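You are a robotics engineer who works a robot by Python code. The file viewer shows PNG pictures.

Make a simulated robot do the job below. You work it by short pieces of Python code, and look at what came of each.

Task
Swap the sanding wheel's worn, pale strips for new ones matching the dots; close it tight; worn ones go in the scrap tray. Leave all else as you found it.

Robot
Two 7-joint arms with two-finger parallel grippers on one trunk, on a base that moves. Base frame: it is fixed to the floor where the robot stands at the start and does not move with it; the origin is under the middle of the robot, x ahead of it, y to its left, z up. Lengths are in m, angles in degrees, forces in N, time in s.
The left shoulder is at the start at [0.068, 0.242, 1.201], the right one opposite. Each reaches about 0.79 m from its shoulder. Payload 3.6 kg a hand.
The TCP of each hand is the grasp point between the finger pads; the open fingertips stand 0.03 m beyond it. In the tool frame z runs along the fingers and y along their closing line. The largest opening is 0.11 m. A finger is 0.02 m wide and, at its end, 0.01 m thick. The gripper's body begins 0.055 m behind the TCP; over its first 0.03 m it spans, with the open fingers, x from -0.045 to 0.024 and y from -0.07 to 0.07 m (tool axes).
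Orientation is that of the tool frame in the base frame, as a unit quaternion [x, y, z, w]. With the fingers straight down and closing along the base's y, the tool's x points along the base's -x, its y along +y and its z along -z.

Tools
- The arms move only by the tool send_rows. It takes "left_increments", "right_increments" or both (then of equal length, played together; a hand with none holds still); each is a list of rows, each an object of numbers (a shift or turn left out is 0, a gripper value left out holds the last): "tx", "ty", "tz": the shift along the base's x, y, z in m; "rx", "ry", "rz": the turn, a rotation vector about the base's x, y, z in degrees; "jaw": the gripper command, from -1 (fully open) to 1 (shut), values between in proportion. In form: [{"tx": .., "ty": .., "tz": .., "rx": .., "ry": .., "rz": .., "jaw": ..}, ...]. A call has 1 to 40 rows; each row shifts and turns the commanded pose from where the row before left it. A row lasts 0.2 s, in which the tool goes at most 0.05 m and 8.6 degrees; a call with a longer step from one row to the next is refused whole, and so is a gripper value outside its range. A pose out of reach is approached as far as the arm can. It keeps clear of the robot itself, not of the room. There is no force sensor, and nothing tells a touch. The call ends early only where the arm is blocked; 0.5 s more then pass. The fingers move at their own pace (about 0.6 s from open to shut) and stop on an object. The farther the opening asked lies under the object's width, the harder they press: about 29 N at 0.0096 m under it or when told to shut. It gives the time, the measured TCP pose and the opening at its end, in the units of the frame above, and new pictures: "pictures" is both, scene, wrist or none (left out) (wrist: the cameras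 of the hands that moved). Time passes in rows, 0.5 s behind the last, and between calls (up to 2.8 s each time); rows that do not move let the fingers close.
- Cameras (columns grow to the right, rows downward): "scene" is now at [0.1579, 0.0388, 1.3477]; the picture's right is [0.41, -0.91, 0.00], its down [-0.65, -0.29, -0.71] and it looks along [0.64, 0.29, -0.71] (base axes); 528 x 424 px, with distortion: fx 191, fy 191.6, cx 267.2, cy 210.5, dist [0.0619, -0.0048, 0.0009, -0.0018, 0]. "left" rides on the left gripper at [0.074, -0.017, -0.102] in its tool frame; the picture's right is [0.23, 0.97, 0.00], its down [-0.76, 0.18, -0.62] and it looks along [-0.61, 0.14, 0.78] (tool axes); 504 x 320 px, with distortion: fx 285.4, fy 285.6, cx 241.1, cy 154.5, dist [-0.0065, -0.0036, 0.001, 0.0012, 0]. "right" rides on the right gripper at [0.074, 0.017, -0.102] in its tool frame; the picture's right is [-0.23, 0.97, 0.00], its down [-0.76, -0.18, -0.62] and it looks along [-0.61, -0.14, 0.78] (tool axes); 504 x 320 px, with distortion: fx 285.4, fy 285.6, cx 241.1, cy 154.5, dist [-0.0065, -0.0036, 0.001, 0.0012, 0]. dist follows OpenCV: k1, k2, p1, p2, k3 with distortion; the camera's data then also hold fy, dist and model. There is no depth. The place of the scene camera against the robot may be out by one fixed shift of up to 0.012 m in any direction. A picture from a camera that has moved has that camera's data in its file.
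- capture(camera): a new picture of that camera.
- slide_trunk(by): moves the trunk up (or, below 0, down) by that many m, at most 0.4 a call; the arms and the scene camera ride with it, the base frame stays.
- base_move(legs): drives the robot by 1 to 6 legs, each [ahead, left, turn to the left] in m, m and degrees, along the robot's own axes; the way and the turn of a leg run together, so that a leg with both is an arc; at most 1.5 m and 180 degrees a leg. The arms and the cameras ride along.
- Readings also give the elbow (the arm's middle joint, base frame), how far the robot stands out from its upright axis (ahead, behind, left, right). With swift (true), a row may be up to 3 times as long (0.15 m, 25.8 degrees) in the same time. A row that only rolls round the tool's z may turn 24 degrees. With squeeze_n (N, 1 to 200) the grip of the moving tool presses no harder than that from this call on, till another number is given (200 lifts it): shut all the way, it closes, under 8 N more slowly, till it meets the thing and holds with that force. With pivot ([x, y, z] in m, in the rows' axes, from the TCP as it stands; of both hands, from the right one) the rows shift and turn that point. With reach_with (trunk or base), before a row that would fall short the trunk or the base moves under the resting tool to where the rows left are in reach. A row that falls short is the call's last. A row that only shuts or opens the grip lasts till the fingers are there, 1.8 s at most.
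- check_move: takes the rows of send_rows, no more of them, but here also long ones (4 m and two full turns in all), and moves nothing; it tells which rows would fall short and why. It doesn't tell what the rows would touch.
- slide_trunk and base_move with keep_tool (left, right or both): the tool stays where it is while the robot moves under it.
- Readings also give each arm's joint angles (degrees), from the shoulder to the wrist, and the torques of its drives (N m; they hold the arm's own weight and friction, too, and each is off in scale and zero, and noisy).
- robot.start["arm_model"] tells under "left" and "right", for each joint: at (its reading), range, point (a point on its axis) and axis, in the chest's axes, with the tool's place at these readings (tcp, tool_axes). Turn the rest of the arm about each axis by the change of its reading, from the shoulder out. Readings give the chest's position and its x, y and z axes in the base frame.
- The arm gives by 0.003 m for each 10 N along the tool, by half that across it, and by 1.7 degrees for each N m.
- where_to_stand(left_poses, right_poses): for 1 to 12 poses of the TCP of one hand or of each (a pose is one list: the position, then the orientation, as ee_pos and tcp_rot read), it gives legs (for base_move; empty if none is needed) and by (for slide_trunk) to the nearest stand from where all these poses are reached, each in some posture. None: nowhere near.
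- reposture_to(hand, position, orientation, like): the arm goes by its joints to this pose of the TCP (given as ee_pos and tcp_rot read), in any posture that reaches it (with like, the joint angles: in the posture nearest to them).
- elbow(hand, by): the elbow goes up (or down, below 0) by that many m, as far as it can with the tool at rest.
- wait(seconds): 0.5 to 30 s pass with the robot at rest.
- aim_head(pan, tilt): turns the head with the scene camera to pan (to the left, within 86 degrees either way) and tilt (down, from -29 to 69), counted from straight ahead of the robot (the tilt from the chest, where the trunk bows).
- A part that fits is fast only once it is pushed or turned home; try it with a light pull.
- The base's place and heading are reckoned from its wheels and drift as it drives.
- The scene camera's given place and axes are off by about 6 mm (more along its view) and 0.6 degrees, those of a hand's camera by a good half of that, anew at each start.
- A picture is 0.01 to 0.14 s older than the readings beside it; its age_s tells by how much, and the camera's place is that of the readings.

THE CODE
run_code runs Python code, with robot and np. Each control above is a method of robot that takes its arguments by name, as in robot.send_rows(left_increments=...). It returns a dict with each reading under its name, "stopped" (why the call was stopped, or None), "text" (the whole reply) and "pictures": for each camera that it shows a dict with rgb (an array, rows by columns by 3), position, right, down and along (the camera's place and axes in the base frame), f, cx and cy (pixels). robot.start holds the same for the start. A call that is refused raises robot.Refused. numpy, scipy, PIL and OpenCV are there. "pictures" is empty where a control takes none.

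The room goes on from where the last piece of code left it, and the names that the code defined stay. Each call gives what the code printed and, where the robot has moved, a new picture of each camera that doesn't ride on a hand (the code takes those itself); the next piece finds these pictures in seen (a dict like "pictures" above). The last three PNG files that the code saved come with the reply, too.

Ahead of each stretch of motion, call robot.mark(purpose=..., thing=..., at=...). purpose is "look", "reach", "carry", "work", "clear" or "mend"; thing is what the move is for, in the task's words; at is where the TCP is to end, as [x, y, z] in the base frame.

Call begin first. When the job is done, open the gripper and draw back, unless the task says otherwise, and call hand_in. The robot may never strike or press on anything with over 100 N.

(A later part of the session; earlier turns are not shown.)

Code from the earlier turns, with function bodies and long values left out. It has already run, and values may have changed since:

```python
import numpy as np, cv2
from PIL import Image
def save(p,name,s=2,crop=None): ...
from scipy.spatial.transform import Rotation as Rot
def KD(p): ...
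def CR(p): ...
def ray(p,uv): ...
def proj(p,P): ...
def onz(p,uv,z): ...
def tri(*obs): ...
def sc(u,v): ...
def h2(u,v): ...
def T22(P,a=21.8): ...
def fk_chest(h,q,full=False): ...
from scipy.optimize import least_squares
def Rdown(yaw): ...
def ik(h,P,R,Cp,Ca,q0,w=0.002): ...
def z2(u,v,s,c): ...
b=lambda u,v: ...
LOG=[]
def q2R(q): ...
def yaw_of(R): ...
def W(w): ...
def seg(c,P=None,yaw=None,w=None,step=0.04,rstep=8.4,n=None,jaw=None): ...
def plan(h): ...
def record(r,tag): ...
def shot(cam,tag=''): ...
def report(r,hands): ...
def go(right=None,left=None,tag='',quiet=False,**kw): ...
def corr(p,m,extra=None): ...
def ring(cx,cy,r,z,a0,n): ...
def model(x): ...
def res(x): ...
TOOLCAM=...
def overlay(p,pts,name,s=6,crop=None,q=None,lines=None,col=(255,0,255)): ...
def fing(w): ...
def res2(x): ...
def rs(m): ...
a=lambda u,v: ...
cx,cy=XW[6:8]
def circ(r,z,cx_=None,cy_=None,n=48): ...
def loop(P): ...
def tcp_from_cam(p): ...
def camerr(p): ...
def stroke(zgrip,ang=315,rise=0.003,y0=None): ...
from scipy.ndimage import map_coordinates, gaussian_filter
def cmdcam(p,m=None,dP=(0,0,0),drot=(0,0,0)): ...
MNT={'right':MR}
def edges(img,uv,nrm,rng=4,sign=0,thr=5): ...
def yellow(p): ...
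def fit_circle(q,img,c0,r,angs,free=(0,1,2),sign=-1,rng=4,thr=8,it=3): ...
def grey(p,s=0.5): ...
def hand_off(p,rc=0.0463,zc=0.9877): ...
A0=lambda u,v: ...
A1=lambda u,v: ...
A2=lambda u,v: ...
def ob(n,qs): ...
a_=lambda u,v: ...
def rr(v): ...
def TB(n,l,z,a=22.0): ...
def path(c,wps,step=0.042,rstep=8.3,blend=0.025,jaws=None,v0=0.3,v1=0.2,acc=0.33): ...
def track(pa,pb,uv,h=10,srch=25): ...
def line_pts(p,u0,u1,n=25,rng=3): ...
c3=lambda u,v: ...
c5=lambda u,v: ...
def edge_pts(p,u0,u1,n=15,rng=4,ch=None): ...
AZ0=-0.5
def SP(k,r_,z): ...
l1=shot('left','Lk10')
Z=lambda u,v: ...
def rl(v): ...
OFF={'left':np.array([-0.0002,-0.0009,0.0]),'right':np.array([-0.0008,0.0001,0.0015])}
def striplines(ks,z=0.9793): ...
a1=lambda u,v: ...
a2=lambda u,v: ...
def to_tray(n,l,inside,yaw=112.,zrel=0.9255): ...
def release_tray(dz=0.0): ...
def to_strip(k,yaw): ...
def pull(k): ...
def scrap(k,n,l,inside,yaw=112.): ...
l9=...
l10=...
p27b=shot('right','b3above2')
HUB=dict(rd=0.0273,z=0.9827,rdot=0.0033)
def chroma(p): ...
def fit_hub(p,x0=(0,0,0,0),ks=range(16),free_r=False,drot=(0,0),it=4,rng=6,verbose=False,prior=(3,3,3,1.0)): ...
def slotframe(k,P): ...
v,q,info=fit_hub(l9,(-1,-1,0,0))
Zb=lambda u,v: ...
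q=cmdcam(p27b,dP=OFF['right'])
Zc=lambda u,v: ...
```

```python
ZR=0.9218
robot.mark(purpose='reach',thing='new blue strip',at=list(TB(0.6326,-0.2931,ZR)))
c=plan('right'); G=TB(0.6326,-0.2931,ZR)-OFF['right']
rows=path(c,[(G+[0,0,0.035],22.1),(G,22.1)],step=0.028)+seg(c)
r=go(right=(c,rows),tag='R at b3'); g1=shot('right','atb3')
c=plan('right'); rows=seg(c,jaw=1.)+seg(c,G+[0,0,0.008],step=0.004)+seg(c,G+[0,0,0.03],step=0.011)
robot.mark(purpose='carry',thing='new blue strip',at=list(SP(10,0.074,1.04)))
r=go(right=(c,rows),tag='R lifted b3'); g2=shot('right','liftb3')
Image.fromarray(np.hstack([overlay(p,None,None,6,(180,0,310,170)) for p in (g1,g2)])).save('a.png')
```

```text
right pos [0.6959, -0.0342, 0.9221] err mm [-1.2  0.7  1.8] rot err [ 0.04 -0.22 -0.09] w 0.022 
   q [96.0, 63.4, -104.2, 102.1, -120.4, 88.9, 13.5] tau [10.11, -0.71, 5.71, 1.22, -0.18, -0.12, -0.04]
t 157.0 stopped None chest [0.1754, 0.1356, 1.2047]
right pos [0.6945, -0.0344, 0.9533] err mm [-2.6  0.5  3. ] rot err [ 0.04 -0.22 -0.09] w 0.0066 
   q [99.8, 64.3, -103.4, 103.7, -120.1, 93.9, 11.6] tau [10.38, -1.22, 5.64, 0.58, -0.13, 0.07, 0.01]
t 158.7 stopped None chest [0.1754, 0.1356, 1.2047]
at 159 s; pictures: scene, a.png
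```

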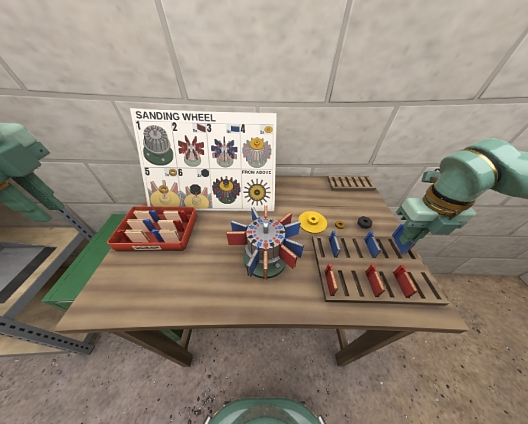

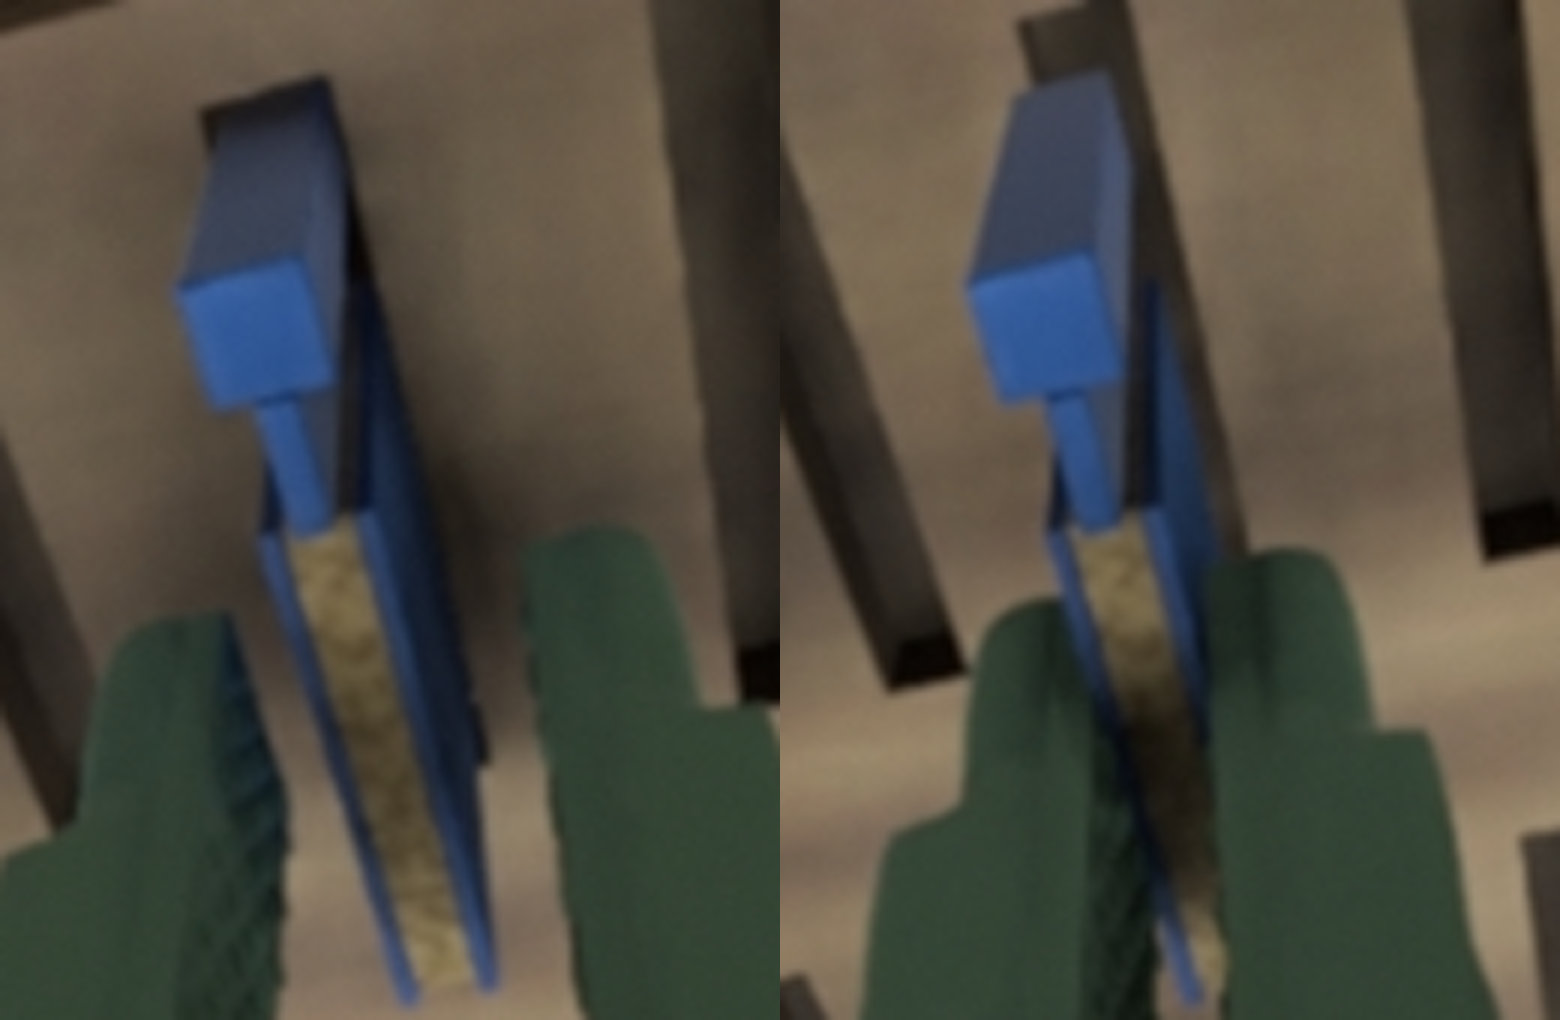

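```python
tq=corr(TOOLCAM['right'],MNT['right'])
Zg=lambda u,v:z2(u-780,v,6,(180,0))
top=[(968,283),(1090,250),(1122,380),(1003,405)]; bot=[(1015,95),(1108,70),(1135,160)]
for z in (0.001,0.002,0.003): print(z,[np.round(1000*onz(tq,Zg(*u),z)[:2],2).tolist() for u in top])
for z in (0.044,0.047,0.050): print(z,[np.round(1000*onz(tq,Zg(*u),z)[:2],2).tolist() for u in bot])
print('flap inner top',[np.round(1000*onz(tq,Zg(*u),0.0035)[:2],2).tolist() for u in [(1048,527),(1163,505),(1188,1008)]],'flap inner bottom',[np.round(1000*onz(tq,Zg(1160,280),z)[:2],2).tolist() for z in (0.044,0.047,0.05)])
save(g2,'a.png',16,(200,0,260,80))
```

```text
0.001 [[41.01, -3.76], [41.18, 3.75], [33.21, 3.71], [33.38, -3.84]]
0.002 [[40.72, -3.94], [40.89, 3.64], [32.85, 3.61], [33.01, -4.01]]
0.003 [[40.43, -4.12], [40.61, 3.54], [32.48, 3.5], [32.65, -4.19]]
0.044 [[41.73, -3.54], [41.79, 4.02], [34.84, 4.51]]
0.047 [[41.13, -3.91], [41.19, 3.8], [34.11, 4.31]]
0.05 [[40.54, -4.29], [40.6, 3.59], [33.37, 4.1]]
flap inner top [[23.77, -3.72], [23.53, 4.07], [-19.72, -3.85]] flap inner bottom [[25.12, 4.32], [24.18, 4.11], [23.25, 3.9]]
at 159 s; pictures: a.png
```

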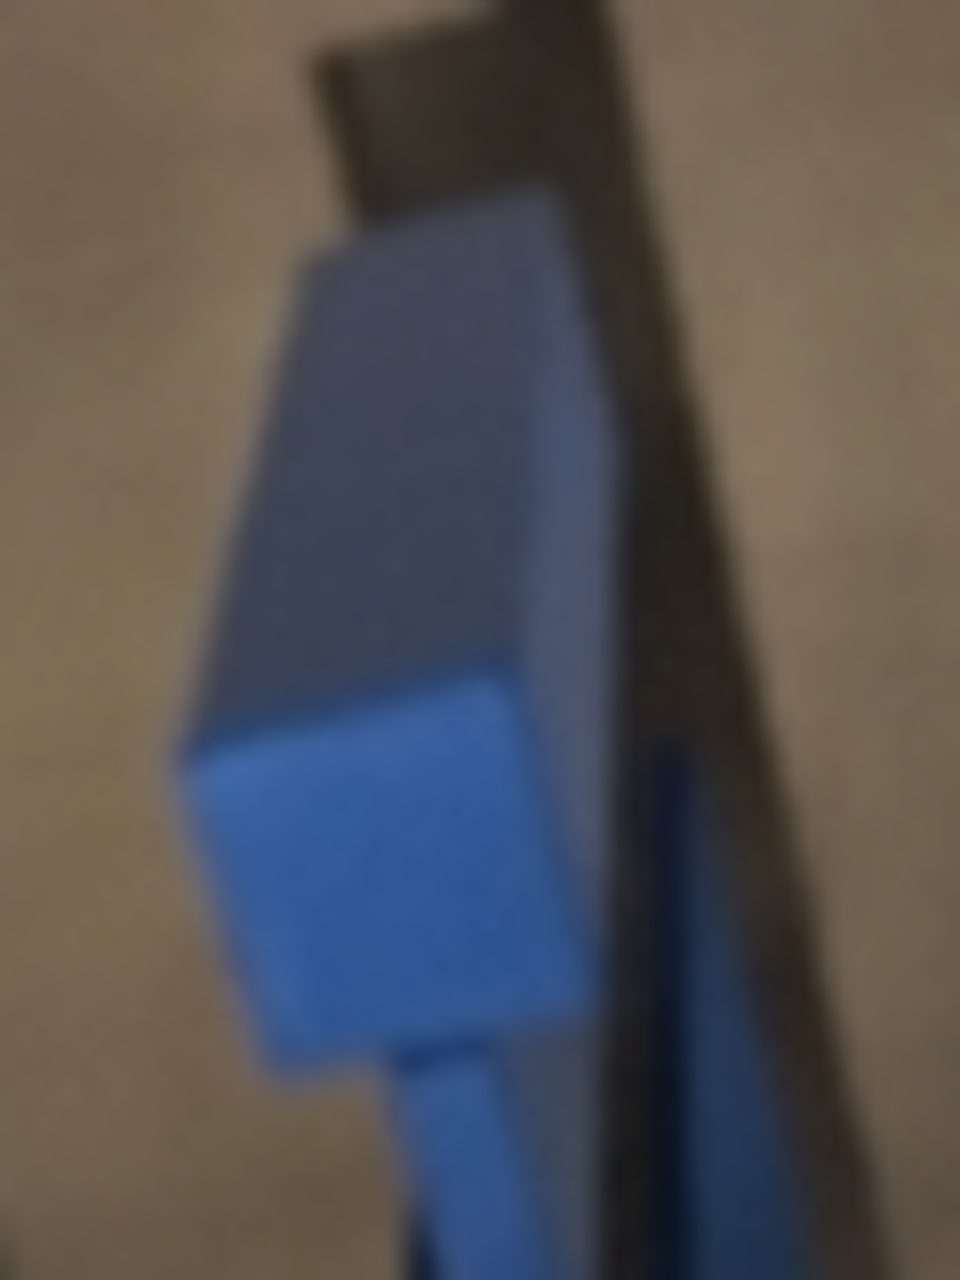

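```python
BH,BL_=0.00385,0.046
def bead_pts(v,P):
    """bead model points (origin: top centre; z down the bead) into the tool frame"""
    return Rot.from_rotvec(np.radians([v[3],v[4],v[5]])).apply(P)+np.array(v[:3])/1000
def fit_bead(p,colour,x0=(36.9,-0.2,2.0,0,0,0),zsd=0.4):
    ch=chroma(p)*(1 if colour=='red' else -1); t_=np.linspace(-0.7,0.7,7)[:,None]; h=BH
    E=[]  # (points, outward direction)
    E.append((np.array([0,-h,0])+t_*[h,0,0],[0,-1,0])); E.append((np.array([0,h,0])+t_*[h,0,0],[0,1,0])); E.append((np.array([h,0,0])+t_*[0,h,0],[1,0,0]))
    E.append((np.array([-h,-h*0.7,0])+t_[2:5]*[0,h*0.5,0],[-1,0,0])); E.append((np.array([-h,h*0.7,0])+t_[2:5]*[0,h*0.5,0],[-1,0,0]))
    E.append((np.array([h,-h,BL_/2])+np.linspace(-0.8,0.85,12)[:,None]*[0,0,BL_/2],[0,-1,0])); E.append((np.array([h,0,BL_])+t_*[0,h,0],[1,0,0]))
    P=np.vstack([e[0] for e in E]); D=np.vstack([np.tile(e[1],(len(e[0]),1)) for e in E]).astype(float); Tn=np.vstack([np.tile(e[0][-1]-e[0][0],(len(e[0]),1)) for e in E]); Tn/=np.linalg.norm(Tn,axis=1)[:,None]
    v=np.array(x0,float); rng=5
    for i in range(4):
        uv=proj(tq,bead_pts(v,P)); tg=proj(tq,bead_pts(v,P+Tn*1e-4))-uv; n=np.c_[tg[:,1],-tg[:,0]]; n/=np.linalg.norm(n,axis=1)[:,None]
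        n*=np.sign(np.sum(n*(proj(tq,bead_pts(v,P+D*1e-4))-uv),1))[:,None]
        e,ok=edges(ch,uv,n,rng,-1,3)
        fn=lambda w:np.r_[np.sum((proj(tq,bead_pts(w,P))-e)*n,1)[ok]/0.3,(w-np.array(x0))/np.array([3,1,zsd,1,2,0.3])]
        s=least_squares(fn,v,loss='soft_l1'); v=s.x; rng=max(2,rng/1.6)
    return v,int(ok.sum()),round(float(np.median(abs(s.fun[:-6])))*0.3,2)
def bead_lines(v):
    sq=lambda z:loop(np.array([[BH,BH,z],[BH,-BH,z],[-BH,-BH,z],[-BH,BH,z]]))
    return [bead_pts(v,sq(0)),bead_pts(v,sq(BL_))]
SL=dict(r0=0.03227,r1=0.0414,h=0.0046,hn=0.00215,ro=0.0457)
def kpt(k,r_,t_):
    a_=np.radians(AZ0+22.5*k); return np.array([cx+r_*np.cos(a_)-t_*np.sin(a_),cy+r_*np.sin(a_)+t_*np.cos(a_),HUB['z']])
def slot_poly(k):
    S_=SL; return np.array([kpt(k,*u) for u in [(S_['ro'],-S_['hn']),(S_['r1'],-S_['hn']),(S_['r1'],-S_['h']),(S_['r0'],-S_['h']),(S_['r0'],S_['h']),(S_['r1'],S_['h']),(S_['r1'],S_['hn']),(S_['ro'],S_['hn'])]]+[kpt(k+1,S_['ro'],-S_['hn'])])
def hub_model():
    P=[];N=[]
    for k in range(16):
        Q=slot_poly(k)
        for a0,b0 in zip(Q[:-1],Q[1:]):
            L=np.linalg.norm(b0-a0); d=(b0-a0)/L
            if L<0.003: continue
            for s_ in np.linspace(0.0012,L-0.0012,max(2,int(L/0.0012))): P.append(a0+d*s_); N.append([d[1],-d[0],0])
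        for an in np.radians(np.arange(0,360,20)):
            u=np.array([np.cos(an),np.sin(an),0]); P.append(SP(k,HUB['rd'],HUB['z'])+u*0.00345); N.append(-u)
    return np.array(P),np.array(N)   # N points off the grey metal
def fit_hub2(p,x0=(0,0,0,0),bead=None,rng=5,drot=(0,0)):
    P,N=hub_model(); Tn=np.c_[-N[:,1],N[:,0],N[:,2]]; g=grey(p,0.4); f=p['rgb'].astype(float); v=np.array(x0,float)
    cam=lambda v:cmdcam(p,dP=v[:3]/1000,drot=(drot[0],drot[1],v[3]))
    mask=np.zeros(g.shape,np.uint8)
    if bead is not None:
        box=bead_pts(bead,np.array([[x_,y_,z_] for x_ in(0.0042,-0.057) for y_ in(-0.0043,0.0043) for z_ in(0,BL_)]))
        cv2.fillConvexPoly(mask,cv2.convexHull(np.round(proj(tq,box)).astype(np.int32)),1); mask=cv2.dilate(mask,np.ones((5,5),np.uint8))
    for i in range(5):
        q=cam(v); uv=proj(q,P); ins=(uv[:,0]>3)&(uv[:,0]<500)&(uv[:,1]>2.5)&(uv[:,1]<200)
        ins[ins]&=mask[np.round(uv[ins,1]).astype(int),np.round(uv[ins,0]).astype(int)]==0
        Pi=P[ins]; uv=uv[ins]; tg=proj(q,Pi+Tn[ins]*1e-4)-uv; n=np.c_[tg[:,1],-tg[:,0]]; n/=np.linalg.norm(n,axis=1)[:,None]
        n*=np.sign(np.sum(n*(proj(q,Pi+N[ins]*1e-4)-uv),1))[:,None]
        e,ok=edges(g,uv,n,rng,-1,7)
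        u=e-2*n; ci=np.array([map_coordinates(f[...,j],[u[:,1],u[:,0]],order=1,mode='nearest') for j in range(3)]).T
        ok&=(ci.max(1)-ci.min(1)<0.2*ci.mean(1)+4)&(ci.mean(1)>70)
        fn=lambda w:np.r_[np.sum((proj(cam(w),Pi)-e)*n,1)[ok]/0.3,(w-np.array(x0))/np.array([3,3,2,0.6])]
        s=least_squares(fn,v,loss='soft_l1' if i<2 else 'cauchy'); v=s.x; rng=max(1.75,rng/1.5)
    sd=np.sqrt(np.diag(np.linalg.inv(s.jac.T@s.jac)))
    return v,cam(v),dict(n=int(ok.sum()),med=round(float(np.median(abs(s.fun[:-4])))*0.3,2),sd=np.round(sd,2))
print(fit_hub2(l10,(-1,-2,0,0))[::2],fit_hub2(l9,(-1,-2,0,0))[::2])
vb,nb,eb=fit_bead(g2,'blue'); print(vb,nb,eb)
def hover_pose(k,vb,gap=0.004):
    yaw=AZ0+22.5*k+180; b=bead_pts(vb,np.array([0,0,BL_])); return SP(k,0.0368,HUB['z']+gap)-Rdown(yaw)@b,yaw
def assess(p,k,colour,vb0,x0=None,name='a.png'):
    vb,nb,eb=fit_bead(p,colour,x0=(vb0[0],vb0[1],vb0[2],0,0,0),zsd=0.2)
    v,q,info=fit_hub2(p,np.r_[OFF['right']*1000,0] if x0 is None else x0,vb)
    c=LOG[p['log']]['cmd']['right']; R=Rot.from_rotvec([0,0,np.radians(v[3])]).as_matrix()@c['R']; P=c['P']+v[:3]/1000
    Bb=P+R@bead_pts(vb,np.array([0,0,BL_])); Bt=P+R@bead_pts(vb,np.array([0,0,0])); dyaw=(yaw_of(R)-(AZ0+22.5*k+180)+180)%360-180
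    print('bead',np.round(vb,2),nb,eb,'| hand off',np.round(v,2),info)
    print('  bead bottom (r-36.8,t)',slotframe(k,Bb)-[36.8,0],'top',slotframe(k,Bt)-[36.8,0],'bottom over hub mm',round(1000*(Bb[2]-HUB['z']),1),'dyaw',round(dyaw,2))
    if name:
        L=[slot_poly(j) for j in range(k-3,k+4)]; Lb=[(P+(R@l_.T).T) for l_ in bead_lines(vb)]
        Image.fromarray(np.vstack([overlay(p,None,None,9,(150,0,310,80)),overlay(p,None,None,9,(150,0,310,80),q,L+Lb,(0,255,0))])).save(name)
    return dict(vb=vb,v=v,Bb=Bb,Bt=Bt,dyaw=dyaw,err=SP(k,0.0368,Bb[2])-Bb)
H,yw=hover_pose(10,vb); yw-=360; c=plan('right'); P=c['P'].copy(); Hc=H-OFF['right']
rows=path(c,[([P[0],P[1],1.02],None),(P+(Hc-P)*0.4+[0,0,1.06-(P+(Hc-P)*0.4)[2]],31),([Hc[0],Hc[1],1.06],yw),(Hc+[0,0,0.006],None)],v0=0.5)+seg(c,Hc,step=0.003)+seg(c)
print(len(rows),robot.check_move(right_increments=rows)['text'])
r=go(right=(c,rows),tag='hover10'); h1=shot('right','hover10'); A_=assess(h1,10,'blue',vb)
```

```text
(array([-0.6718, -2.9046,  0.689 , -0.7287]), {'n': 255, 'med': 0.12, 'sd': array([0.02, 0.04, 0.07, 0.04])}) (array([-1.0903, -2.1567, -1.1767, -0.5497]), {'n': 244, 'med': 0.16, 'sd': array([0.05, 0.02, 0.08, 0.04])})
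[38.001   0.2967 -1.1631 -0.0295 -0.045  -0.0978] 46 0.11
16 every row is in reach
right pos [0.4927, 0.2405, 1.0305] err mm [-1.4  0.6  0.5] rot err [-0.04  0.11 -0.09] w 0.0066 
   q [104.6, 18.2, -93.5, 112.2, -117.1, 104.4, 38.5] tau [11.8, -0.66, 5.53, 0.63, -0.16, -0.03, 0.07]
t 162.0 stopped None chest [0.1747, 0.1356, 1.2043]
bead [38.16  0.37 -1.43 -0.62 -0.62 -0.03] 45 0.19 | hand off [-1.04  0.35  0.71 -0.51] {'n': 117, 'med': 0.14, 'sd': array([0.08, 0.04, 0.19, 0.07])}
  bead bottom (r-36.8,t) [0.31 0.54] top [-0.19  0.04] bottom over hub mm 3.5 dyaw -0.51
at 162 s; pictures: scene, a.png
```

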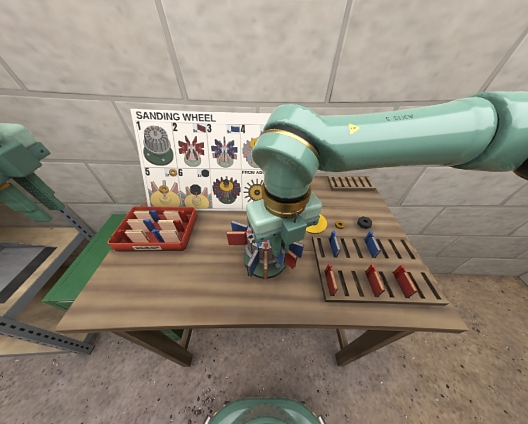

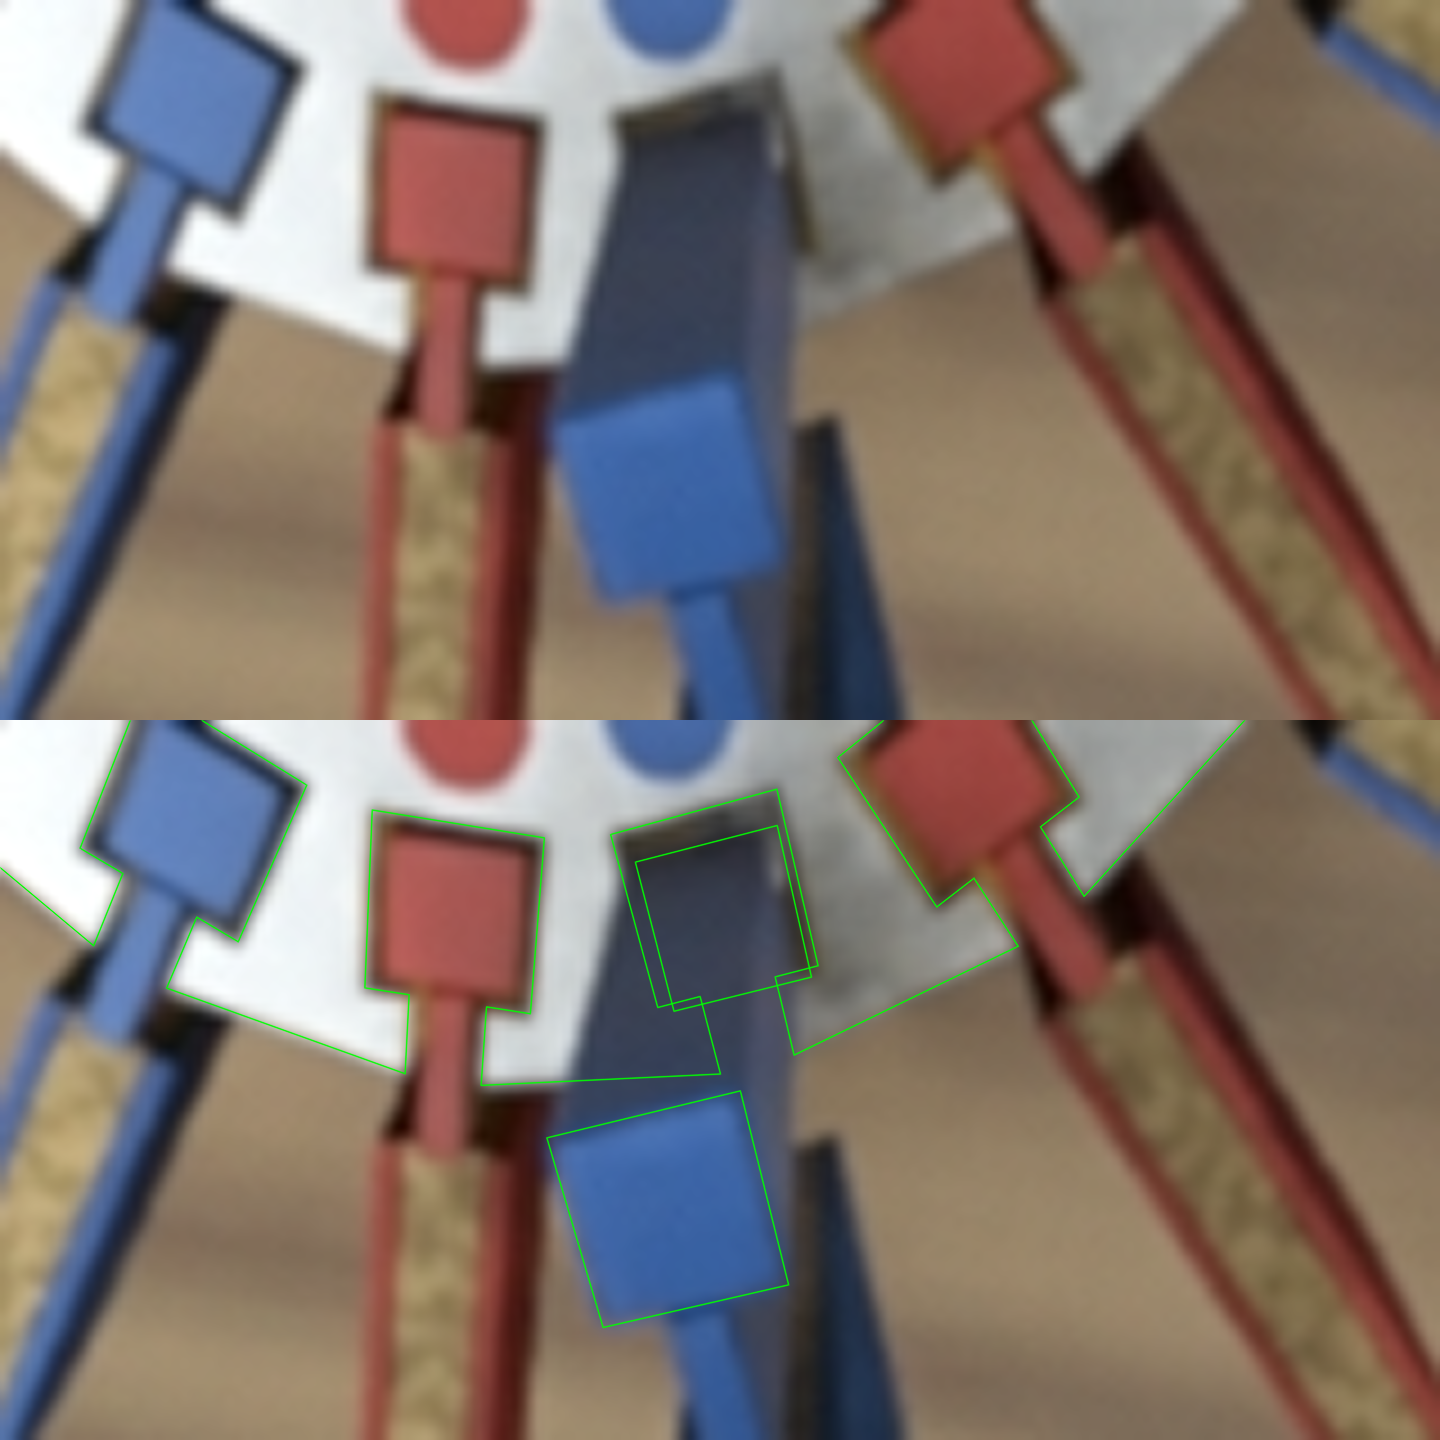

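```python
Z1=lambda u,v:z2(u,v,6,(180,0)); Zc=lambda u,v:z2(u,v,8,(100,0))
# same corners of this strip (still in the rack) in the high and the low picture; rack corners tie the two poses
save(g1,'a.png',4,(60,0,440,200))
print('cmd',LOG[p27b['log']]['cmd']['right']['P'],LOG[g1['log']]['cmd']['right']['P'])
qa,qb=cmdcam(p27b,dP=OFF['right']),cmdcam(g1,dP=OFF['right'])
for n,ua,ub in [('bead back L',(975,108),(218,410)),('bead back R',(1075,83),(333,385)),('flap in L',(1005,235),(260,535)),('flap in R',(1110,207),(373,508)),('tip L',(1140,730),(408,1007)),('tip R',(1218,717),(490,995)),('slot end R',(1228,570),(490,765))]:
    P,e=tri((qa,Zc(*ua)),(qb,Z1(*ub))); print(n,T22(P,22),e)
save(h1,'b.png',20,(205,0,260,75))
```

```text
cmd [ 0.6965 -0.0378  1.    ] [ 0.6971 -0.0349  0.9203]
bead back L [ 0.667  -0.2896  0.9243] [array([-0.3, -0. ]), array([0.5, 0.1])]
bead back R [ 0.6669 -0.2969  0.9245] [array([-0.6,  0. ]), array([ 1., -0.])]
flap in L [ 0.6572 -0.2892  0.9213] [array([-0.1, -0. ]), array([0.1, 0. ])]
flap in R [ 0.6575 -0.2971  0.9215] [array([-0.6,  0. ]), array([ 0.9, -0.1])]
tip L [ 0.6149 -0.2898  0.9205] [array([-0.1,  0. ]), array([ 0.2, -0. ])]
tip R [ 0.6144 -0.2965  0.9202] [array([-0.3,  0. ]), array([ 0.4, -0.1])]
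slot end R [ 0.6129 -0.2981  0.8851] [array([-0.3,  0.1]), array([ 0.4, -0.1])]
at 162 s; pictures: a.png, b.png
```

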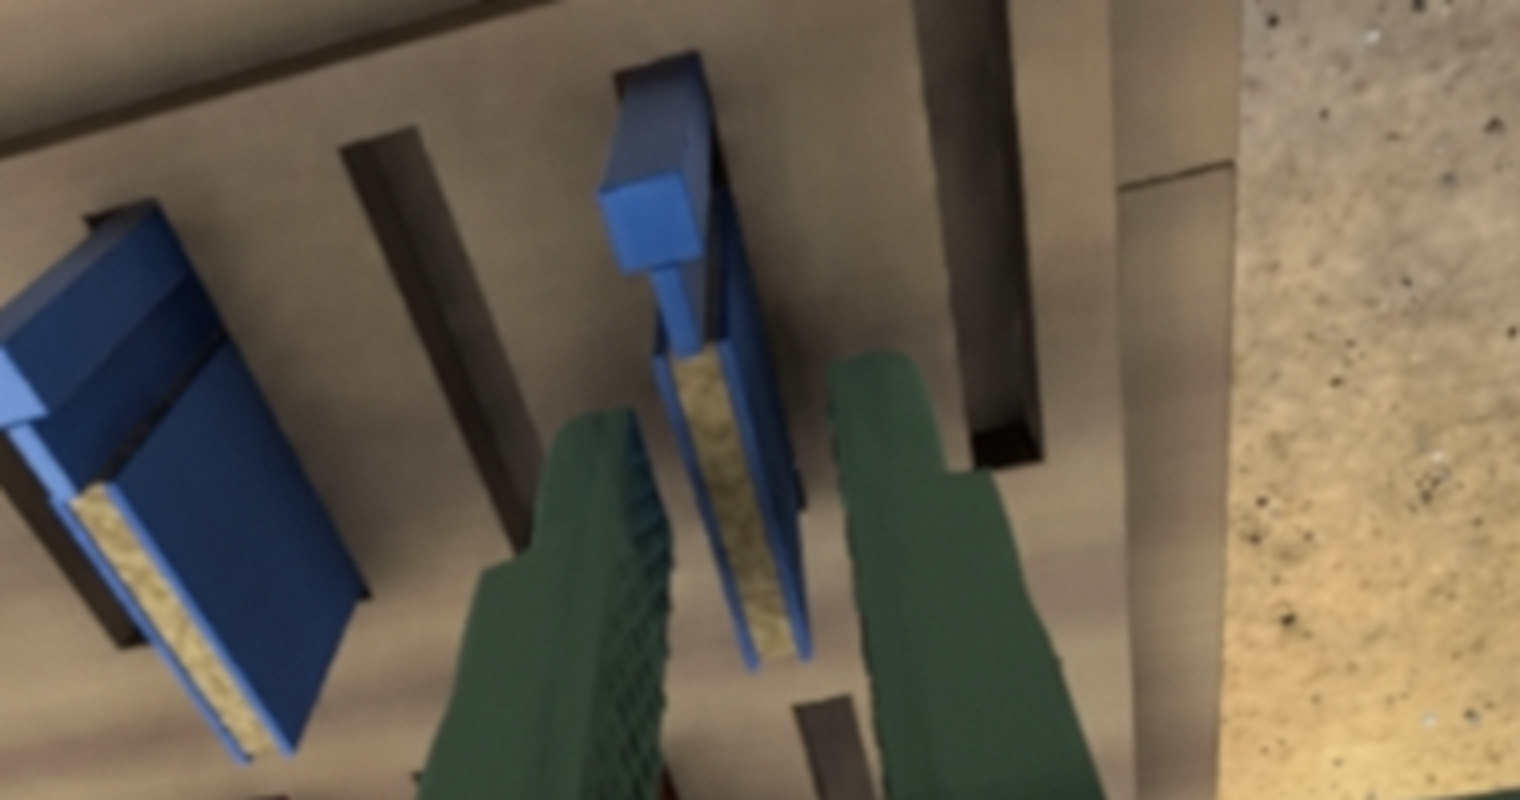

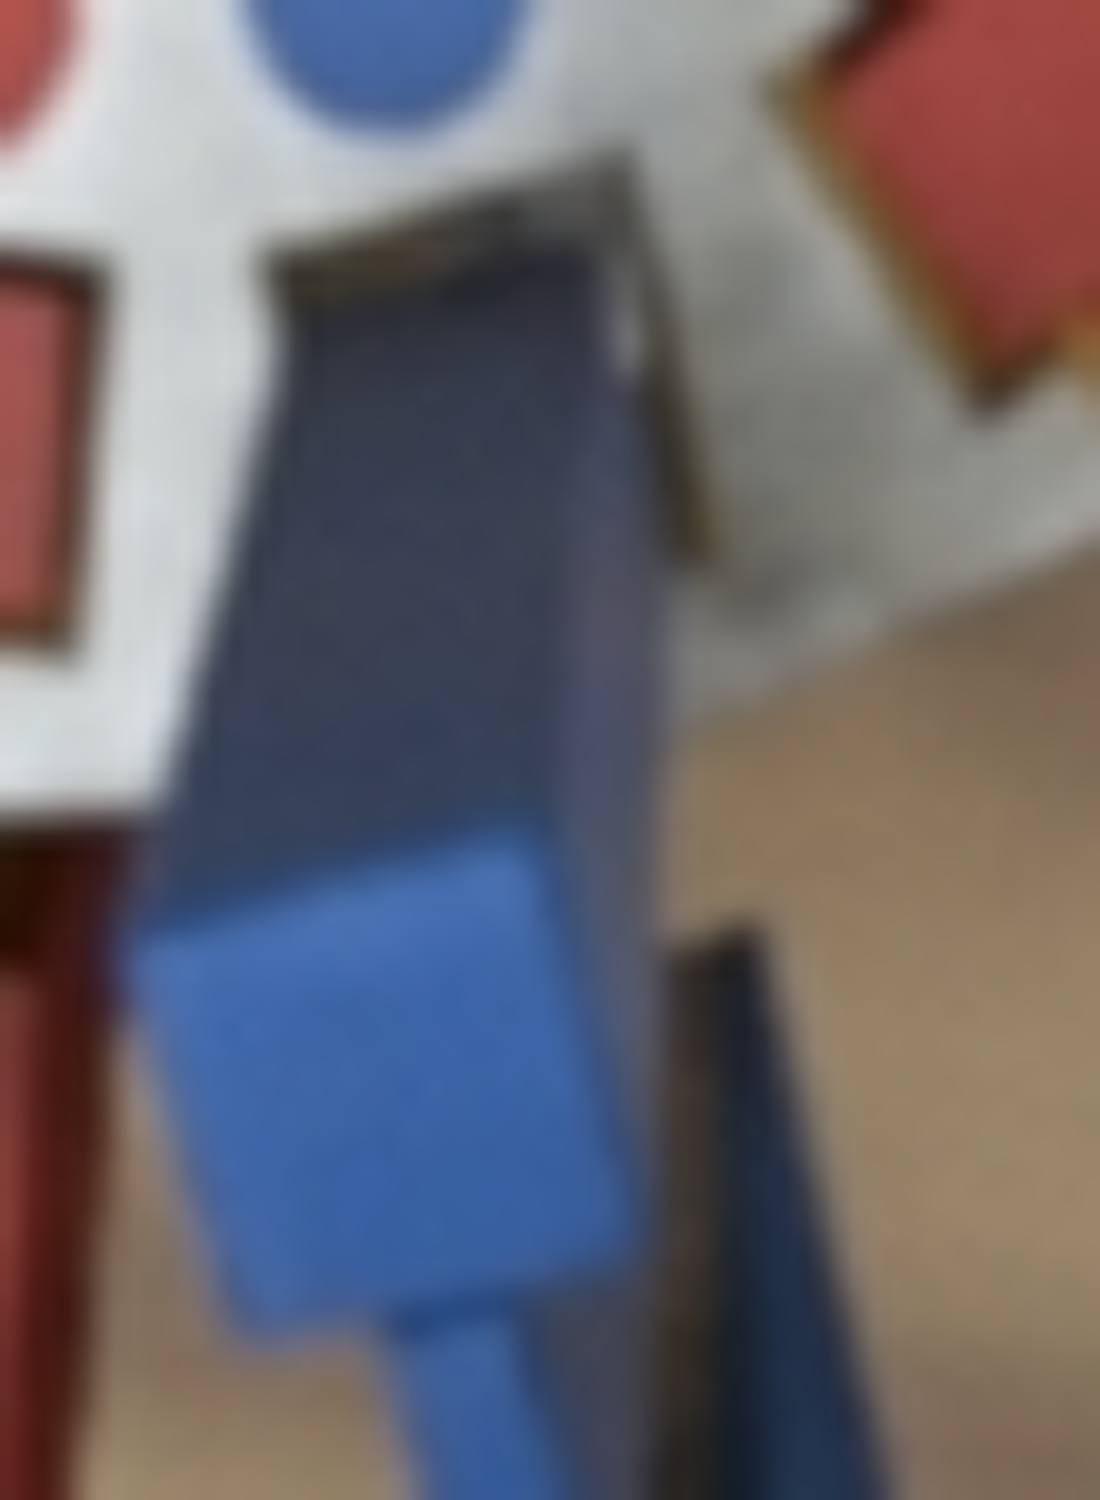

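```python
Z4=lambda u,v:z2(u,v,4,(60,0))
for z in (0.8818,0.885):
    L=[T22(onz(qb,Z4(*u),z),22)[1] for u in [(82,217),(338,148),(612,73),(157,198),(416,126),(697,50)]]; print(z,np.round(np.diff(L)[[0,1,3,4]]*1000,2))
Z20=lambda u,v:z2(u,v,20,(205,0)); q=cmdcam(h1,dP=A_['v'][:3]/1000,drot=(0,0,A_['v'][3]))
print('slot corners',[slotframe(10,onz(q,Z20(*u),HUB['z'])).tolist() for u in [(252,250),(632,148),(725,560)]])
for gap in (0.5,2,3.5,5): print(gap,[slotframe(10,onz(q,Z20(*u),HUB['z']+gap/1000)).tolist() for u in [(292,315),(597,240),(668,565)]], 'top',[slotframe(10,onz(q,Z20(*u),HUB['z']+0.045+gap/1000)).tolist() for u in [(122,945),(533,820),(640,1260),(245,1350)]])
```

```text
0.8818 [-34.82 -34.46 -34.53 -34.48]
0.885 [-34.03 -33.68 -33.75 -33.7 ]
slot corners [[32.16, -4.68], [32.2, 4.77], [41.78, 4.7]]
0.5 [[33.69, -4.09], [33.85, 3.49], [41.43, 3.33]] top [[34.15, -4.45], [33.81, 3.32], [42.0, 3.19], [41.89, -4.47]]
2 [[33.39, -3.9], [33.55, 3.6], [41.05, 3.44]] top [[33.72, -4.18], [33.39, 3.48], [41.46, 3.35], [41.35, -4.2]]
3.5 [[33.1, -3.72], [33.25, 3.71], [40.68, 3.56]] top [[33.29, -3.91], [32.96, 3.64], [40.91, 3.51], [40.81, -3.93]]
5 [[32.8, -3.53], [32.96, 3.82], [40.31, 3.67]] top [[32.86, -3.63], [32.53, 3.8], [40.37, 3.68], [40.27, -3.65]]
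at 162 s; pictures: none, as the robot has not moved
```

```python
BH,BL_=0.00375,0.045
robot.mark(purpose='work',thing='new blue strip (slide into slot)',at=list(SP(10,0.0745,0.9824)))
c=plan('right'); rows=seg(c,c['P']+[0,0,-0.009],c['yaw']+0.3,step=0.003)+seg(c)
r=go(right=(c,rows),tag='enter10'); h2=shot('right','enter10'); print(fit_hub2(h2,A_['v'],vb)[::2]); save(h2,'a.png',8,(150,0,310,110))
```

```text
right pos [0.4936, 0.2417, 1.0228] err mm [-0.5  1.8  1.8] rot err [-0.15  0.06 -0.39] w 0.0066 
   q [103.7, 18.0, -94.2, 112.2, -117.9, 103.7, 39.0] tau [11.26, -1.12, 5.44, 0.77, -0.05, -0.18, -0.05]
t 163.0 stopped None chest [0.1748, 0.1355, 1.2043]
(array([-1.1099,  0.5882, -0.3325, -0.7876]), {'n': 136, 'med': 0.14, 'sd': array([0.07, 0.03, 0.15, 0.06])})
at 163 s; pictures: scene, a.png
```

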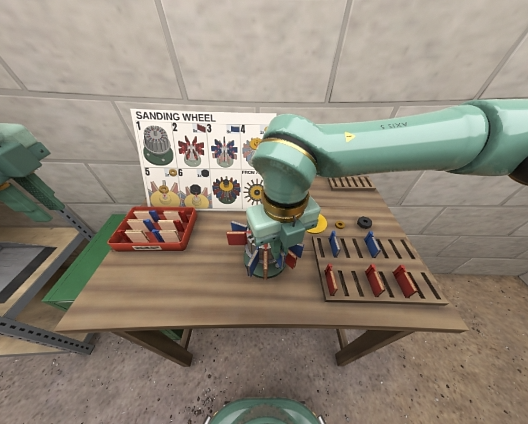

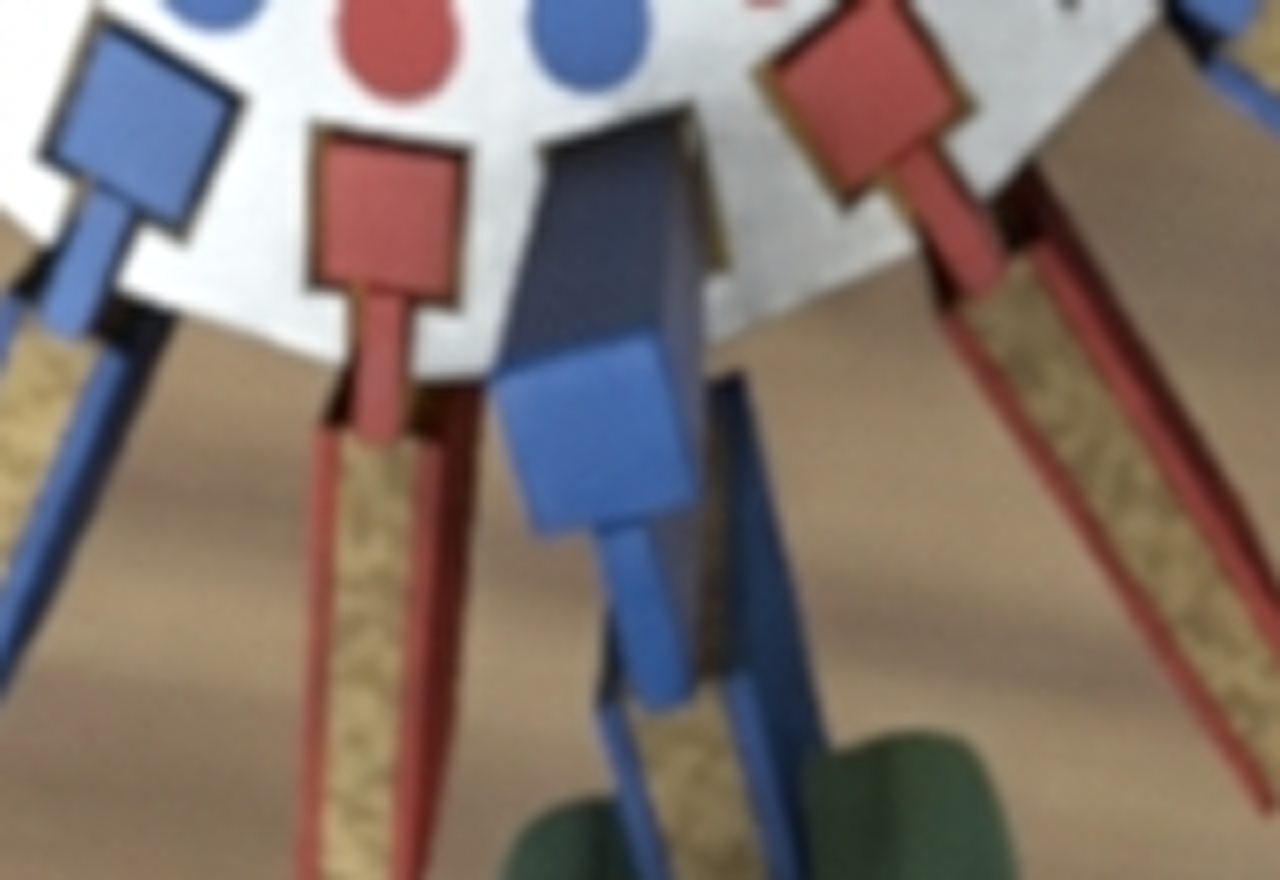

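```python
c=plan('right'); P=c['P'].copy(); rows=seg(c,[P[0],P[1],0.987],step=0.009)+seg(c,[P[0],P[1],0.979],step=0.003)+seg(c)
r=go(right=(c,rows),tag='home10'); h3=shot('right','home10'); v,q,info=fit_hub2(h3,(-1,0.5,2,-0.7),vb); print(v,info,'actual z',c['P'][2]+v[2]/1000); save(h3,'a.png',8,(150,0,310,110))
```

```text
right pos [0.4939, 0.2406, 0.984] err mm [-0.2  0.7  5. ] rot err [ 0.09 -0.21  0.02] w 0.0066 
   q [99.5, 17.8, -97.3, 112.1, -121.9, 100.0, 40.8] tau [9.19, -0.77, 3.64, 0.79, -0.34, -0.45, 0.0]
t 164.6 stopped None chest [0.1745, 0.1359, 1.2044]
[-1.0703  0.5104  2.7881 -0.3787] {'n': 218, 'med': 0.19, 'sd': array([0.04, 0.02, 0.07, 0.04])} actual z 0.9817881219147492
at 165 s; pictures: scene, a.png
```

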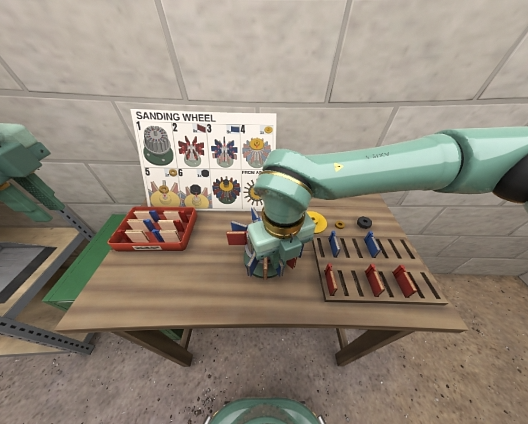

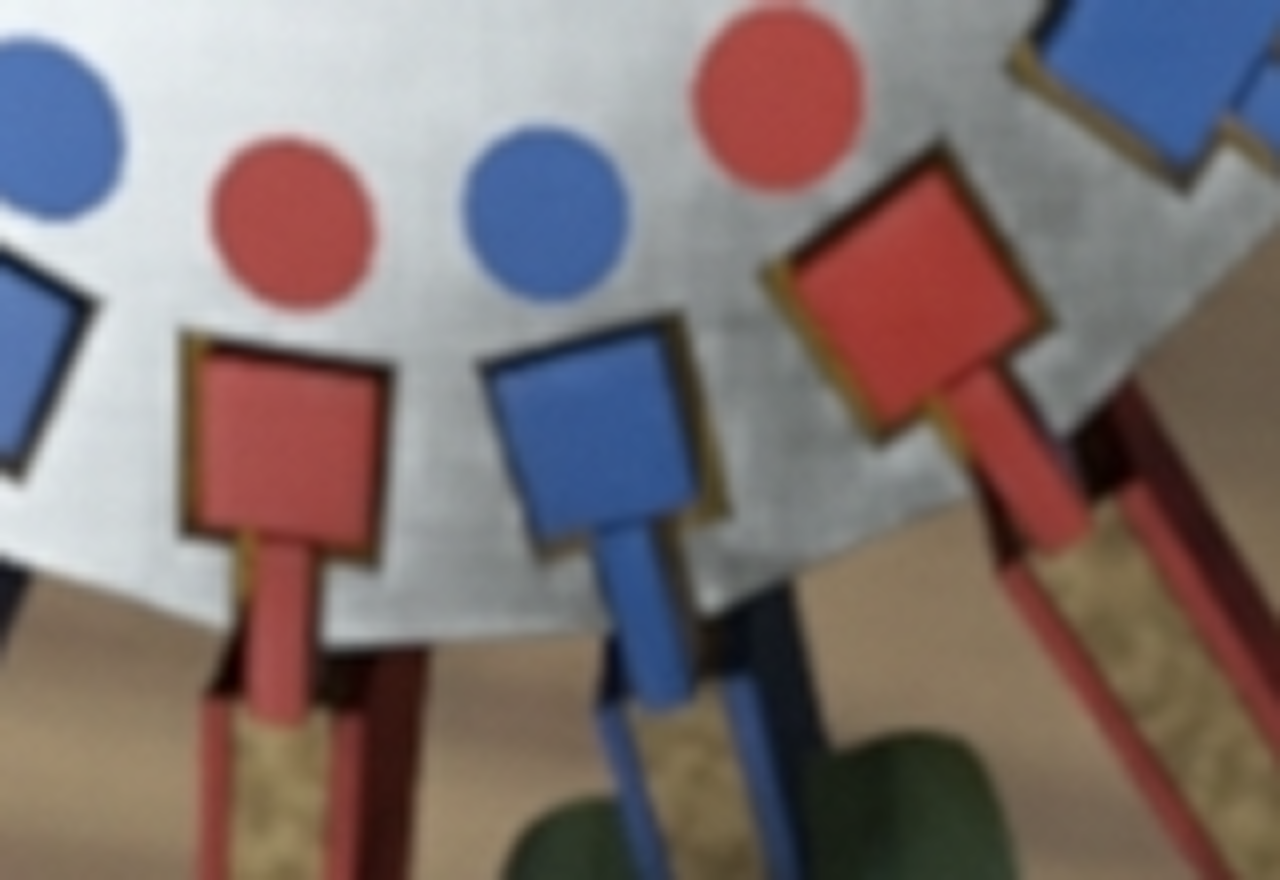

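```python
def fit_bead(p,colour,x0=(37.8,0.1,-0.5,0,0,0),zsd=None):
    """top square only (rigid, upright strip); height fixed, edge bias free"""
    ch=chroma(p)*(1 if colour=='red' else -1); t_=np.linspace(-0.7,0.7,7)[:,None]; h=BH
    E=[(np.array([0,-h,0])+t_*[h,0,0],[0,-1,0]),(np.array([0,h,0])+t_*[h,0,0],[0,1,0]),(np.array([h,0,0])+t_*[0,h,0],[1,0,0]),
       (np.array([-h,-h*0.7,0])+t_[2:5]*[0,h*0.5,0],[-1,0,0]),(np.array([-h,h*0.7,0])+t_[2:5]*[0,h*0.5,0],[-1,0,0])]
    P=np.vstack([e[0] for e in E]); D=np.vstack([np.tile(e[1],(len(e[0]),1)) for e in E]).astype(float); Tn=np.c_[-D[:,1],D[:,0],D[:,2]]
    w=np.array([x0[0],x0[1],0.]); rng=6; V=lambda w:np.array([w[0],w[1],x0[2],0,0,0])
    for i in range(4):
        v=V(w); uv=proj(tq,bead_pts(v,P)); tg=proj(tq,bead_pts(v,P+Tn*1e-4))-uv; n=np.c_[tg[:,1],-tg[:,0]]; n/=np.linalg.norm(n,axis=1)[:,None]
        n*=np.sign(np.sum(n*(proj(tq,bead_pts(v,P+D*1e-4))-uv),1))[:,None]
        e,ok=edges(ch,uv,n,rng,-1,3)
        s=least_squares(lambda w:(np.sum((proj(tq,bead_pts(V(w),P))-e)*n,1)[ok]+w[2])/0.3,w,loss='soft_l1'); w=s.x; rng=max(2,rng/1.6)
    return V(w),int(ok.sum()),(round(float(np.median(abs(s.fun)))*0.3,2),round(w[2],2))
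for p in (g2,h1,h2,h3): print(fit_bead(p,'blue'))
print('manual top',1000*np.mean([onz(tq,Z20(*u),-0.0005) for u in [(122,945),(533,820),(640,1260),(245,1350)]],0),'bottom near edge',[1000*onz(tq,Z20(*u),0.0445) for u in [(292,315),(597,240)]])
RACK={'b1':(0.6695,-0.1216),'b2':(0.6695,-0.2243),'r1':(0.5687,-0.0878),'r2':(0.5692,-0.1908),'r3':(0.5694,-0.2592)}
def release_strip(k):
    c=plan('right'); P=c['P'].copy(); robot.mark(purpose='clear',thing='new strip in its slot',at=[P[0],P[1],1.02])
    rows=seg(c,[P[0],P[1],0.981])+seg(c,w=0.0172)+seg(c,[P[0],P[1],1.018],step=0.019)
    r=go(right=(c,rows),tag='released%d'%k,quiet=True); p=shot('right','released%d'%k); save(p,'b.png',4,(90,0,400,140)); return p
def to_rack(name,zh=0.955):
    n,l=RACK[name]; G=TB(n-0.0371,l,zh)-OFF['right']; c=plan('right'); P=c['P'].copy()
    robot.mark(purpose='reach',thing='new %s strip'%('blue' if name[0]=='b' else 'red'),at=list(TB(n-0.0371,l,ZR)))
    mid=P+(G-P)*0.7; mid[2]=1.055
    rows=path(c,[([P[0],P[1],1.062],None),(mid,c['yaw']+(22.1-c['yaw'])*0.75),([G[0],G[1],1.02],22.1),(G,None)],v0=0.5,blend=0.03,jaws={0.5:0.022})+seg(c)
    ck=robot.check_move(right_increments=rows)['text']
    if 'every row' not in ck: print(ck); return
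    r=go(right=(c,rows),tag='over '+name); return shot('right','over'+name)
h4=release_strip(10); g3=to_rack('b2')
def rack_bead(p,colour):
    c=LOG[p['log']]['cmd']['right']; z=1000*(c['P'][2]+OFF['right'][2]-0.9223)
    v,n,e=fit_bead(p,colour,(37.5,0,z,0,0,0)); print('bead in tool',np.round(v[:3],2),n,e)
    overlay(p,None,'a.png',7,(160,0,320,130),tq,bead_lines(v)[:1],(0,255,0)); return v
v=rack_bead(g3,'blue')
```

```text
(array([37.7935,  0.2027, -0.5   ,  0.    ,  0.    ,  0.    ]), 27, (0.09, np.float64(0.48)))
(array([37.8691,  0.2348, -0.5   ,  0.    ,  0.    ,  0.    ]), 27, (0.06, np.float64(0.59)))
(array([37.895 ,  0.2603, -0.5   ,  0.    ,  0.    ,  0.    ]), 27, (0.06, np.float64(0.59)))
(array([37.8421,  0.2961, -0.5   ,  0.    ,  0.    ,  0.    ]), 27, (0.06, np.float64(0.4)))
manual top [37.7883  0.1694 -0.5   ] bottom near edge [array([41.6492, -3.4137, 44.5   ]), array([41.5578,  4.0131, 44.5   ])]
right pos [0.6685, 0.0292, 0.9556] err mm [-2.7  0.4  2.1] rot err [0.   0.   0.05] w 0.0217 
   q [98.7, 56.5, -101.7, 107.2, -121.3, 95.2, 22.2] tau [11.35, -0.85, 5.88, 1.18, -0.15, 0.02, 0.02]
t 168.9 stopped None chest [0.1754, 0.1361, 1.2053]
bead in tool [38.54  1.48 32.7 ] 27 (0.04, np.float64(0.51))
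at 169 s; pictures: scene, b.png, a.png
```

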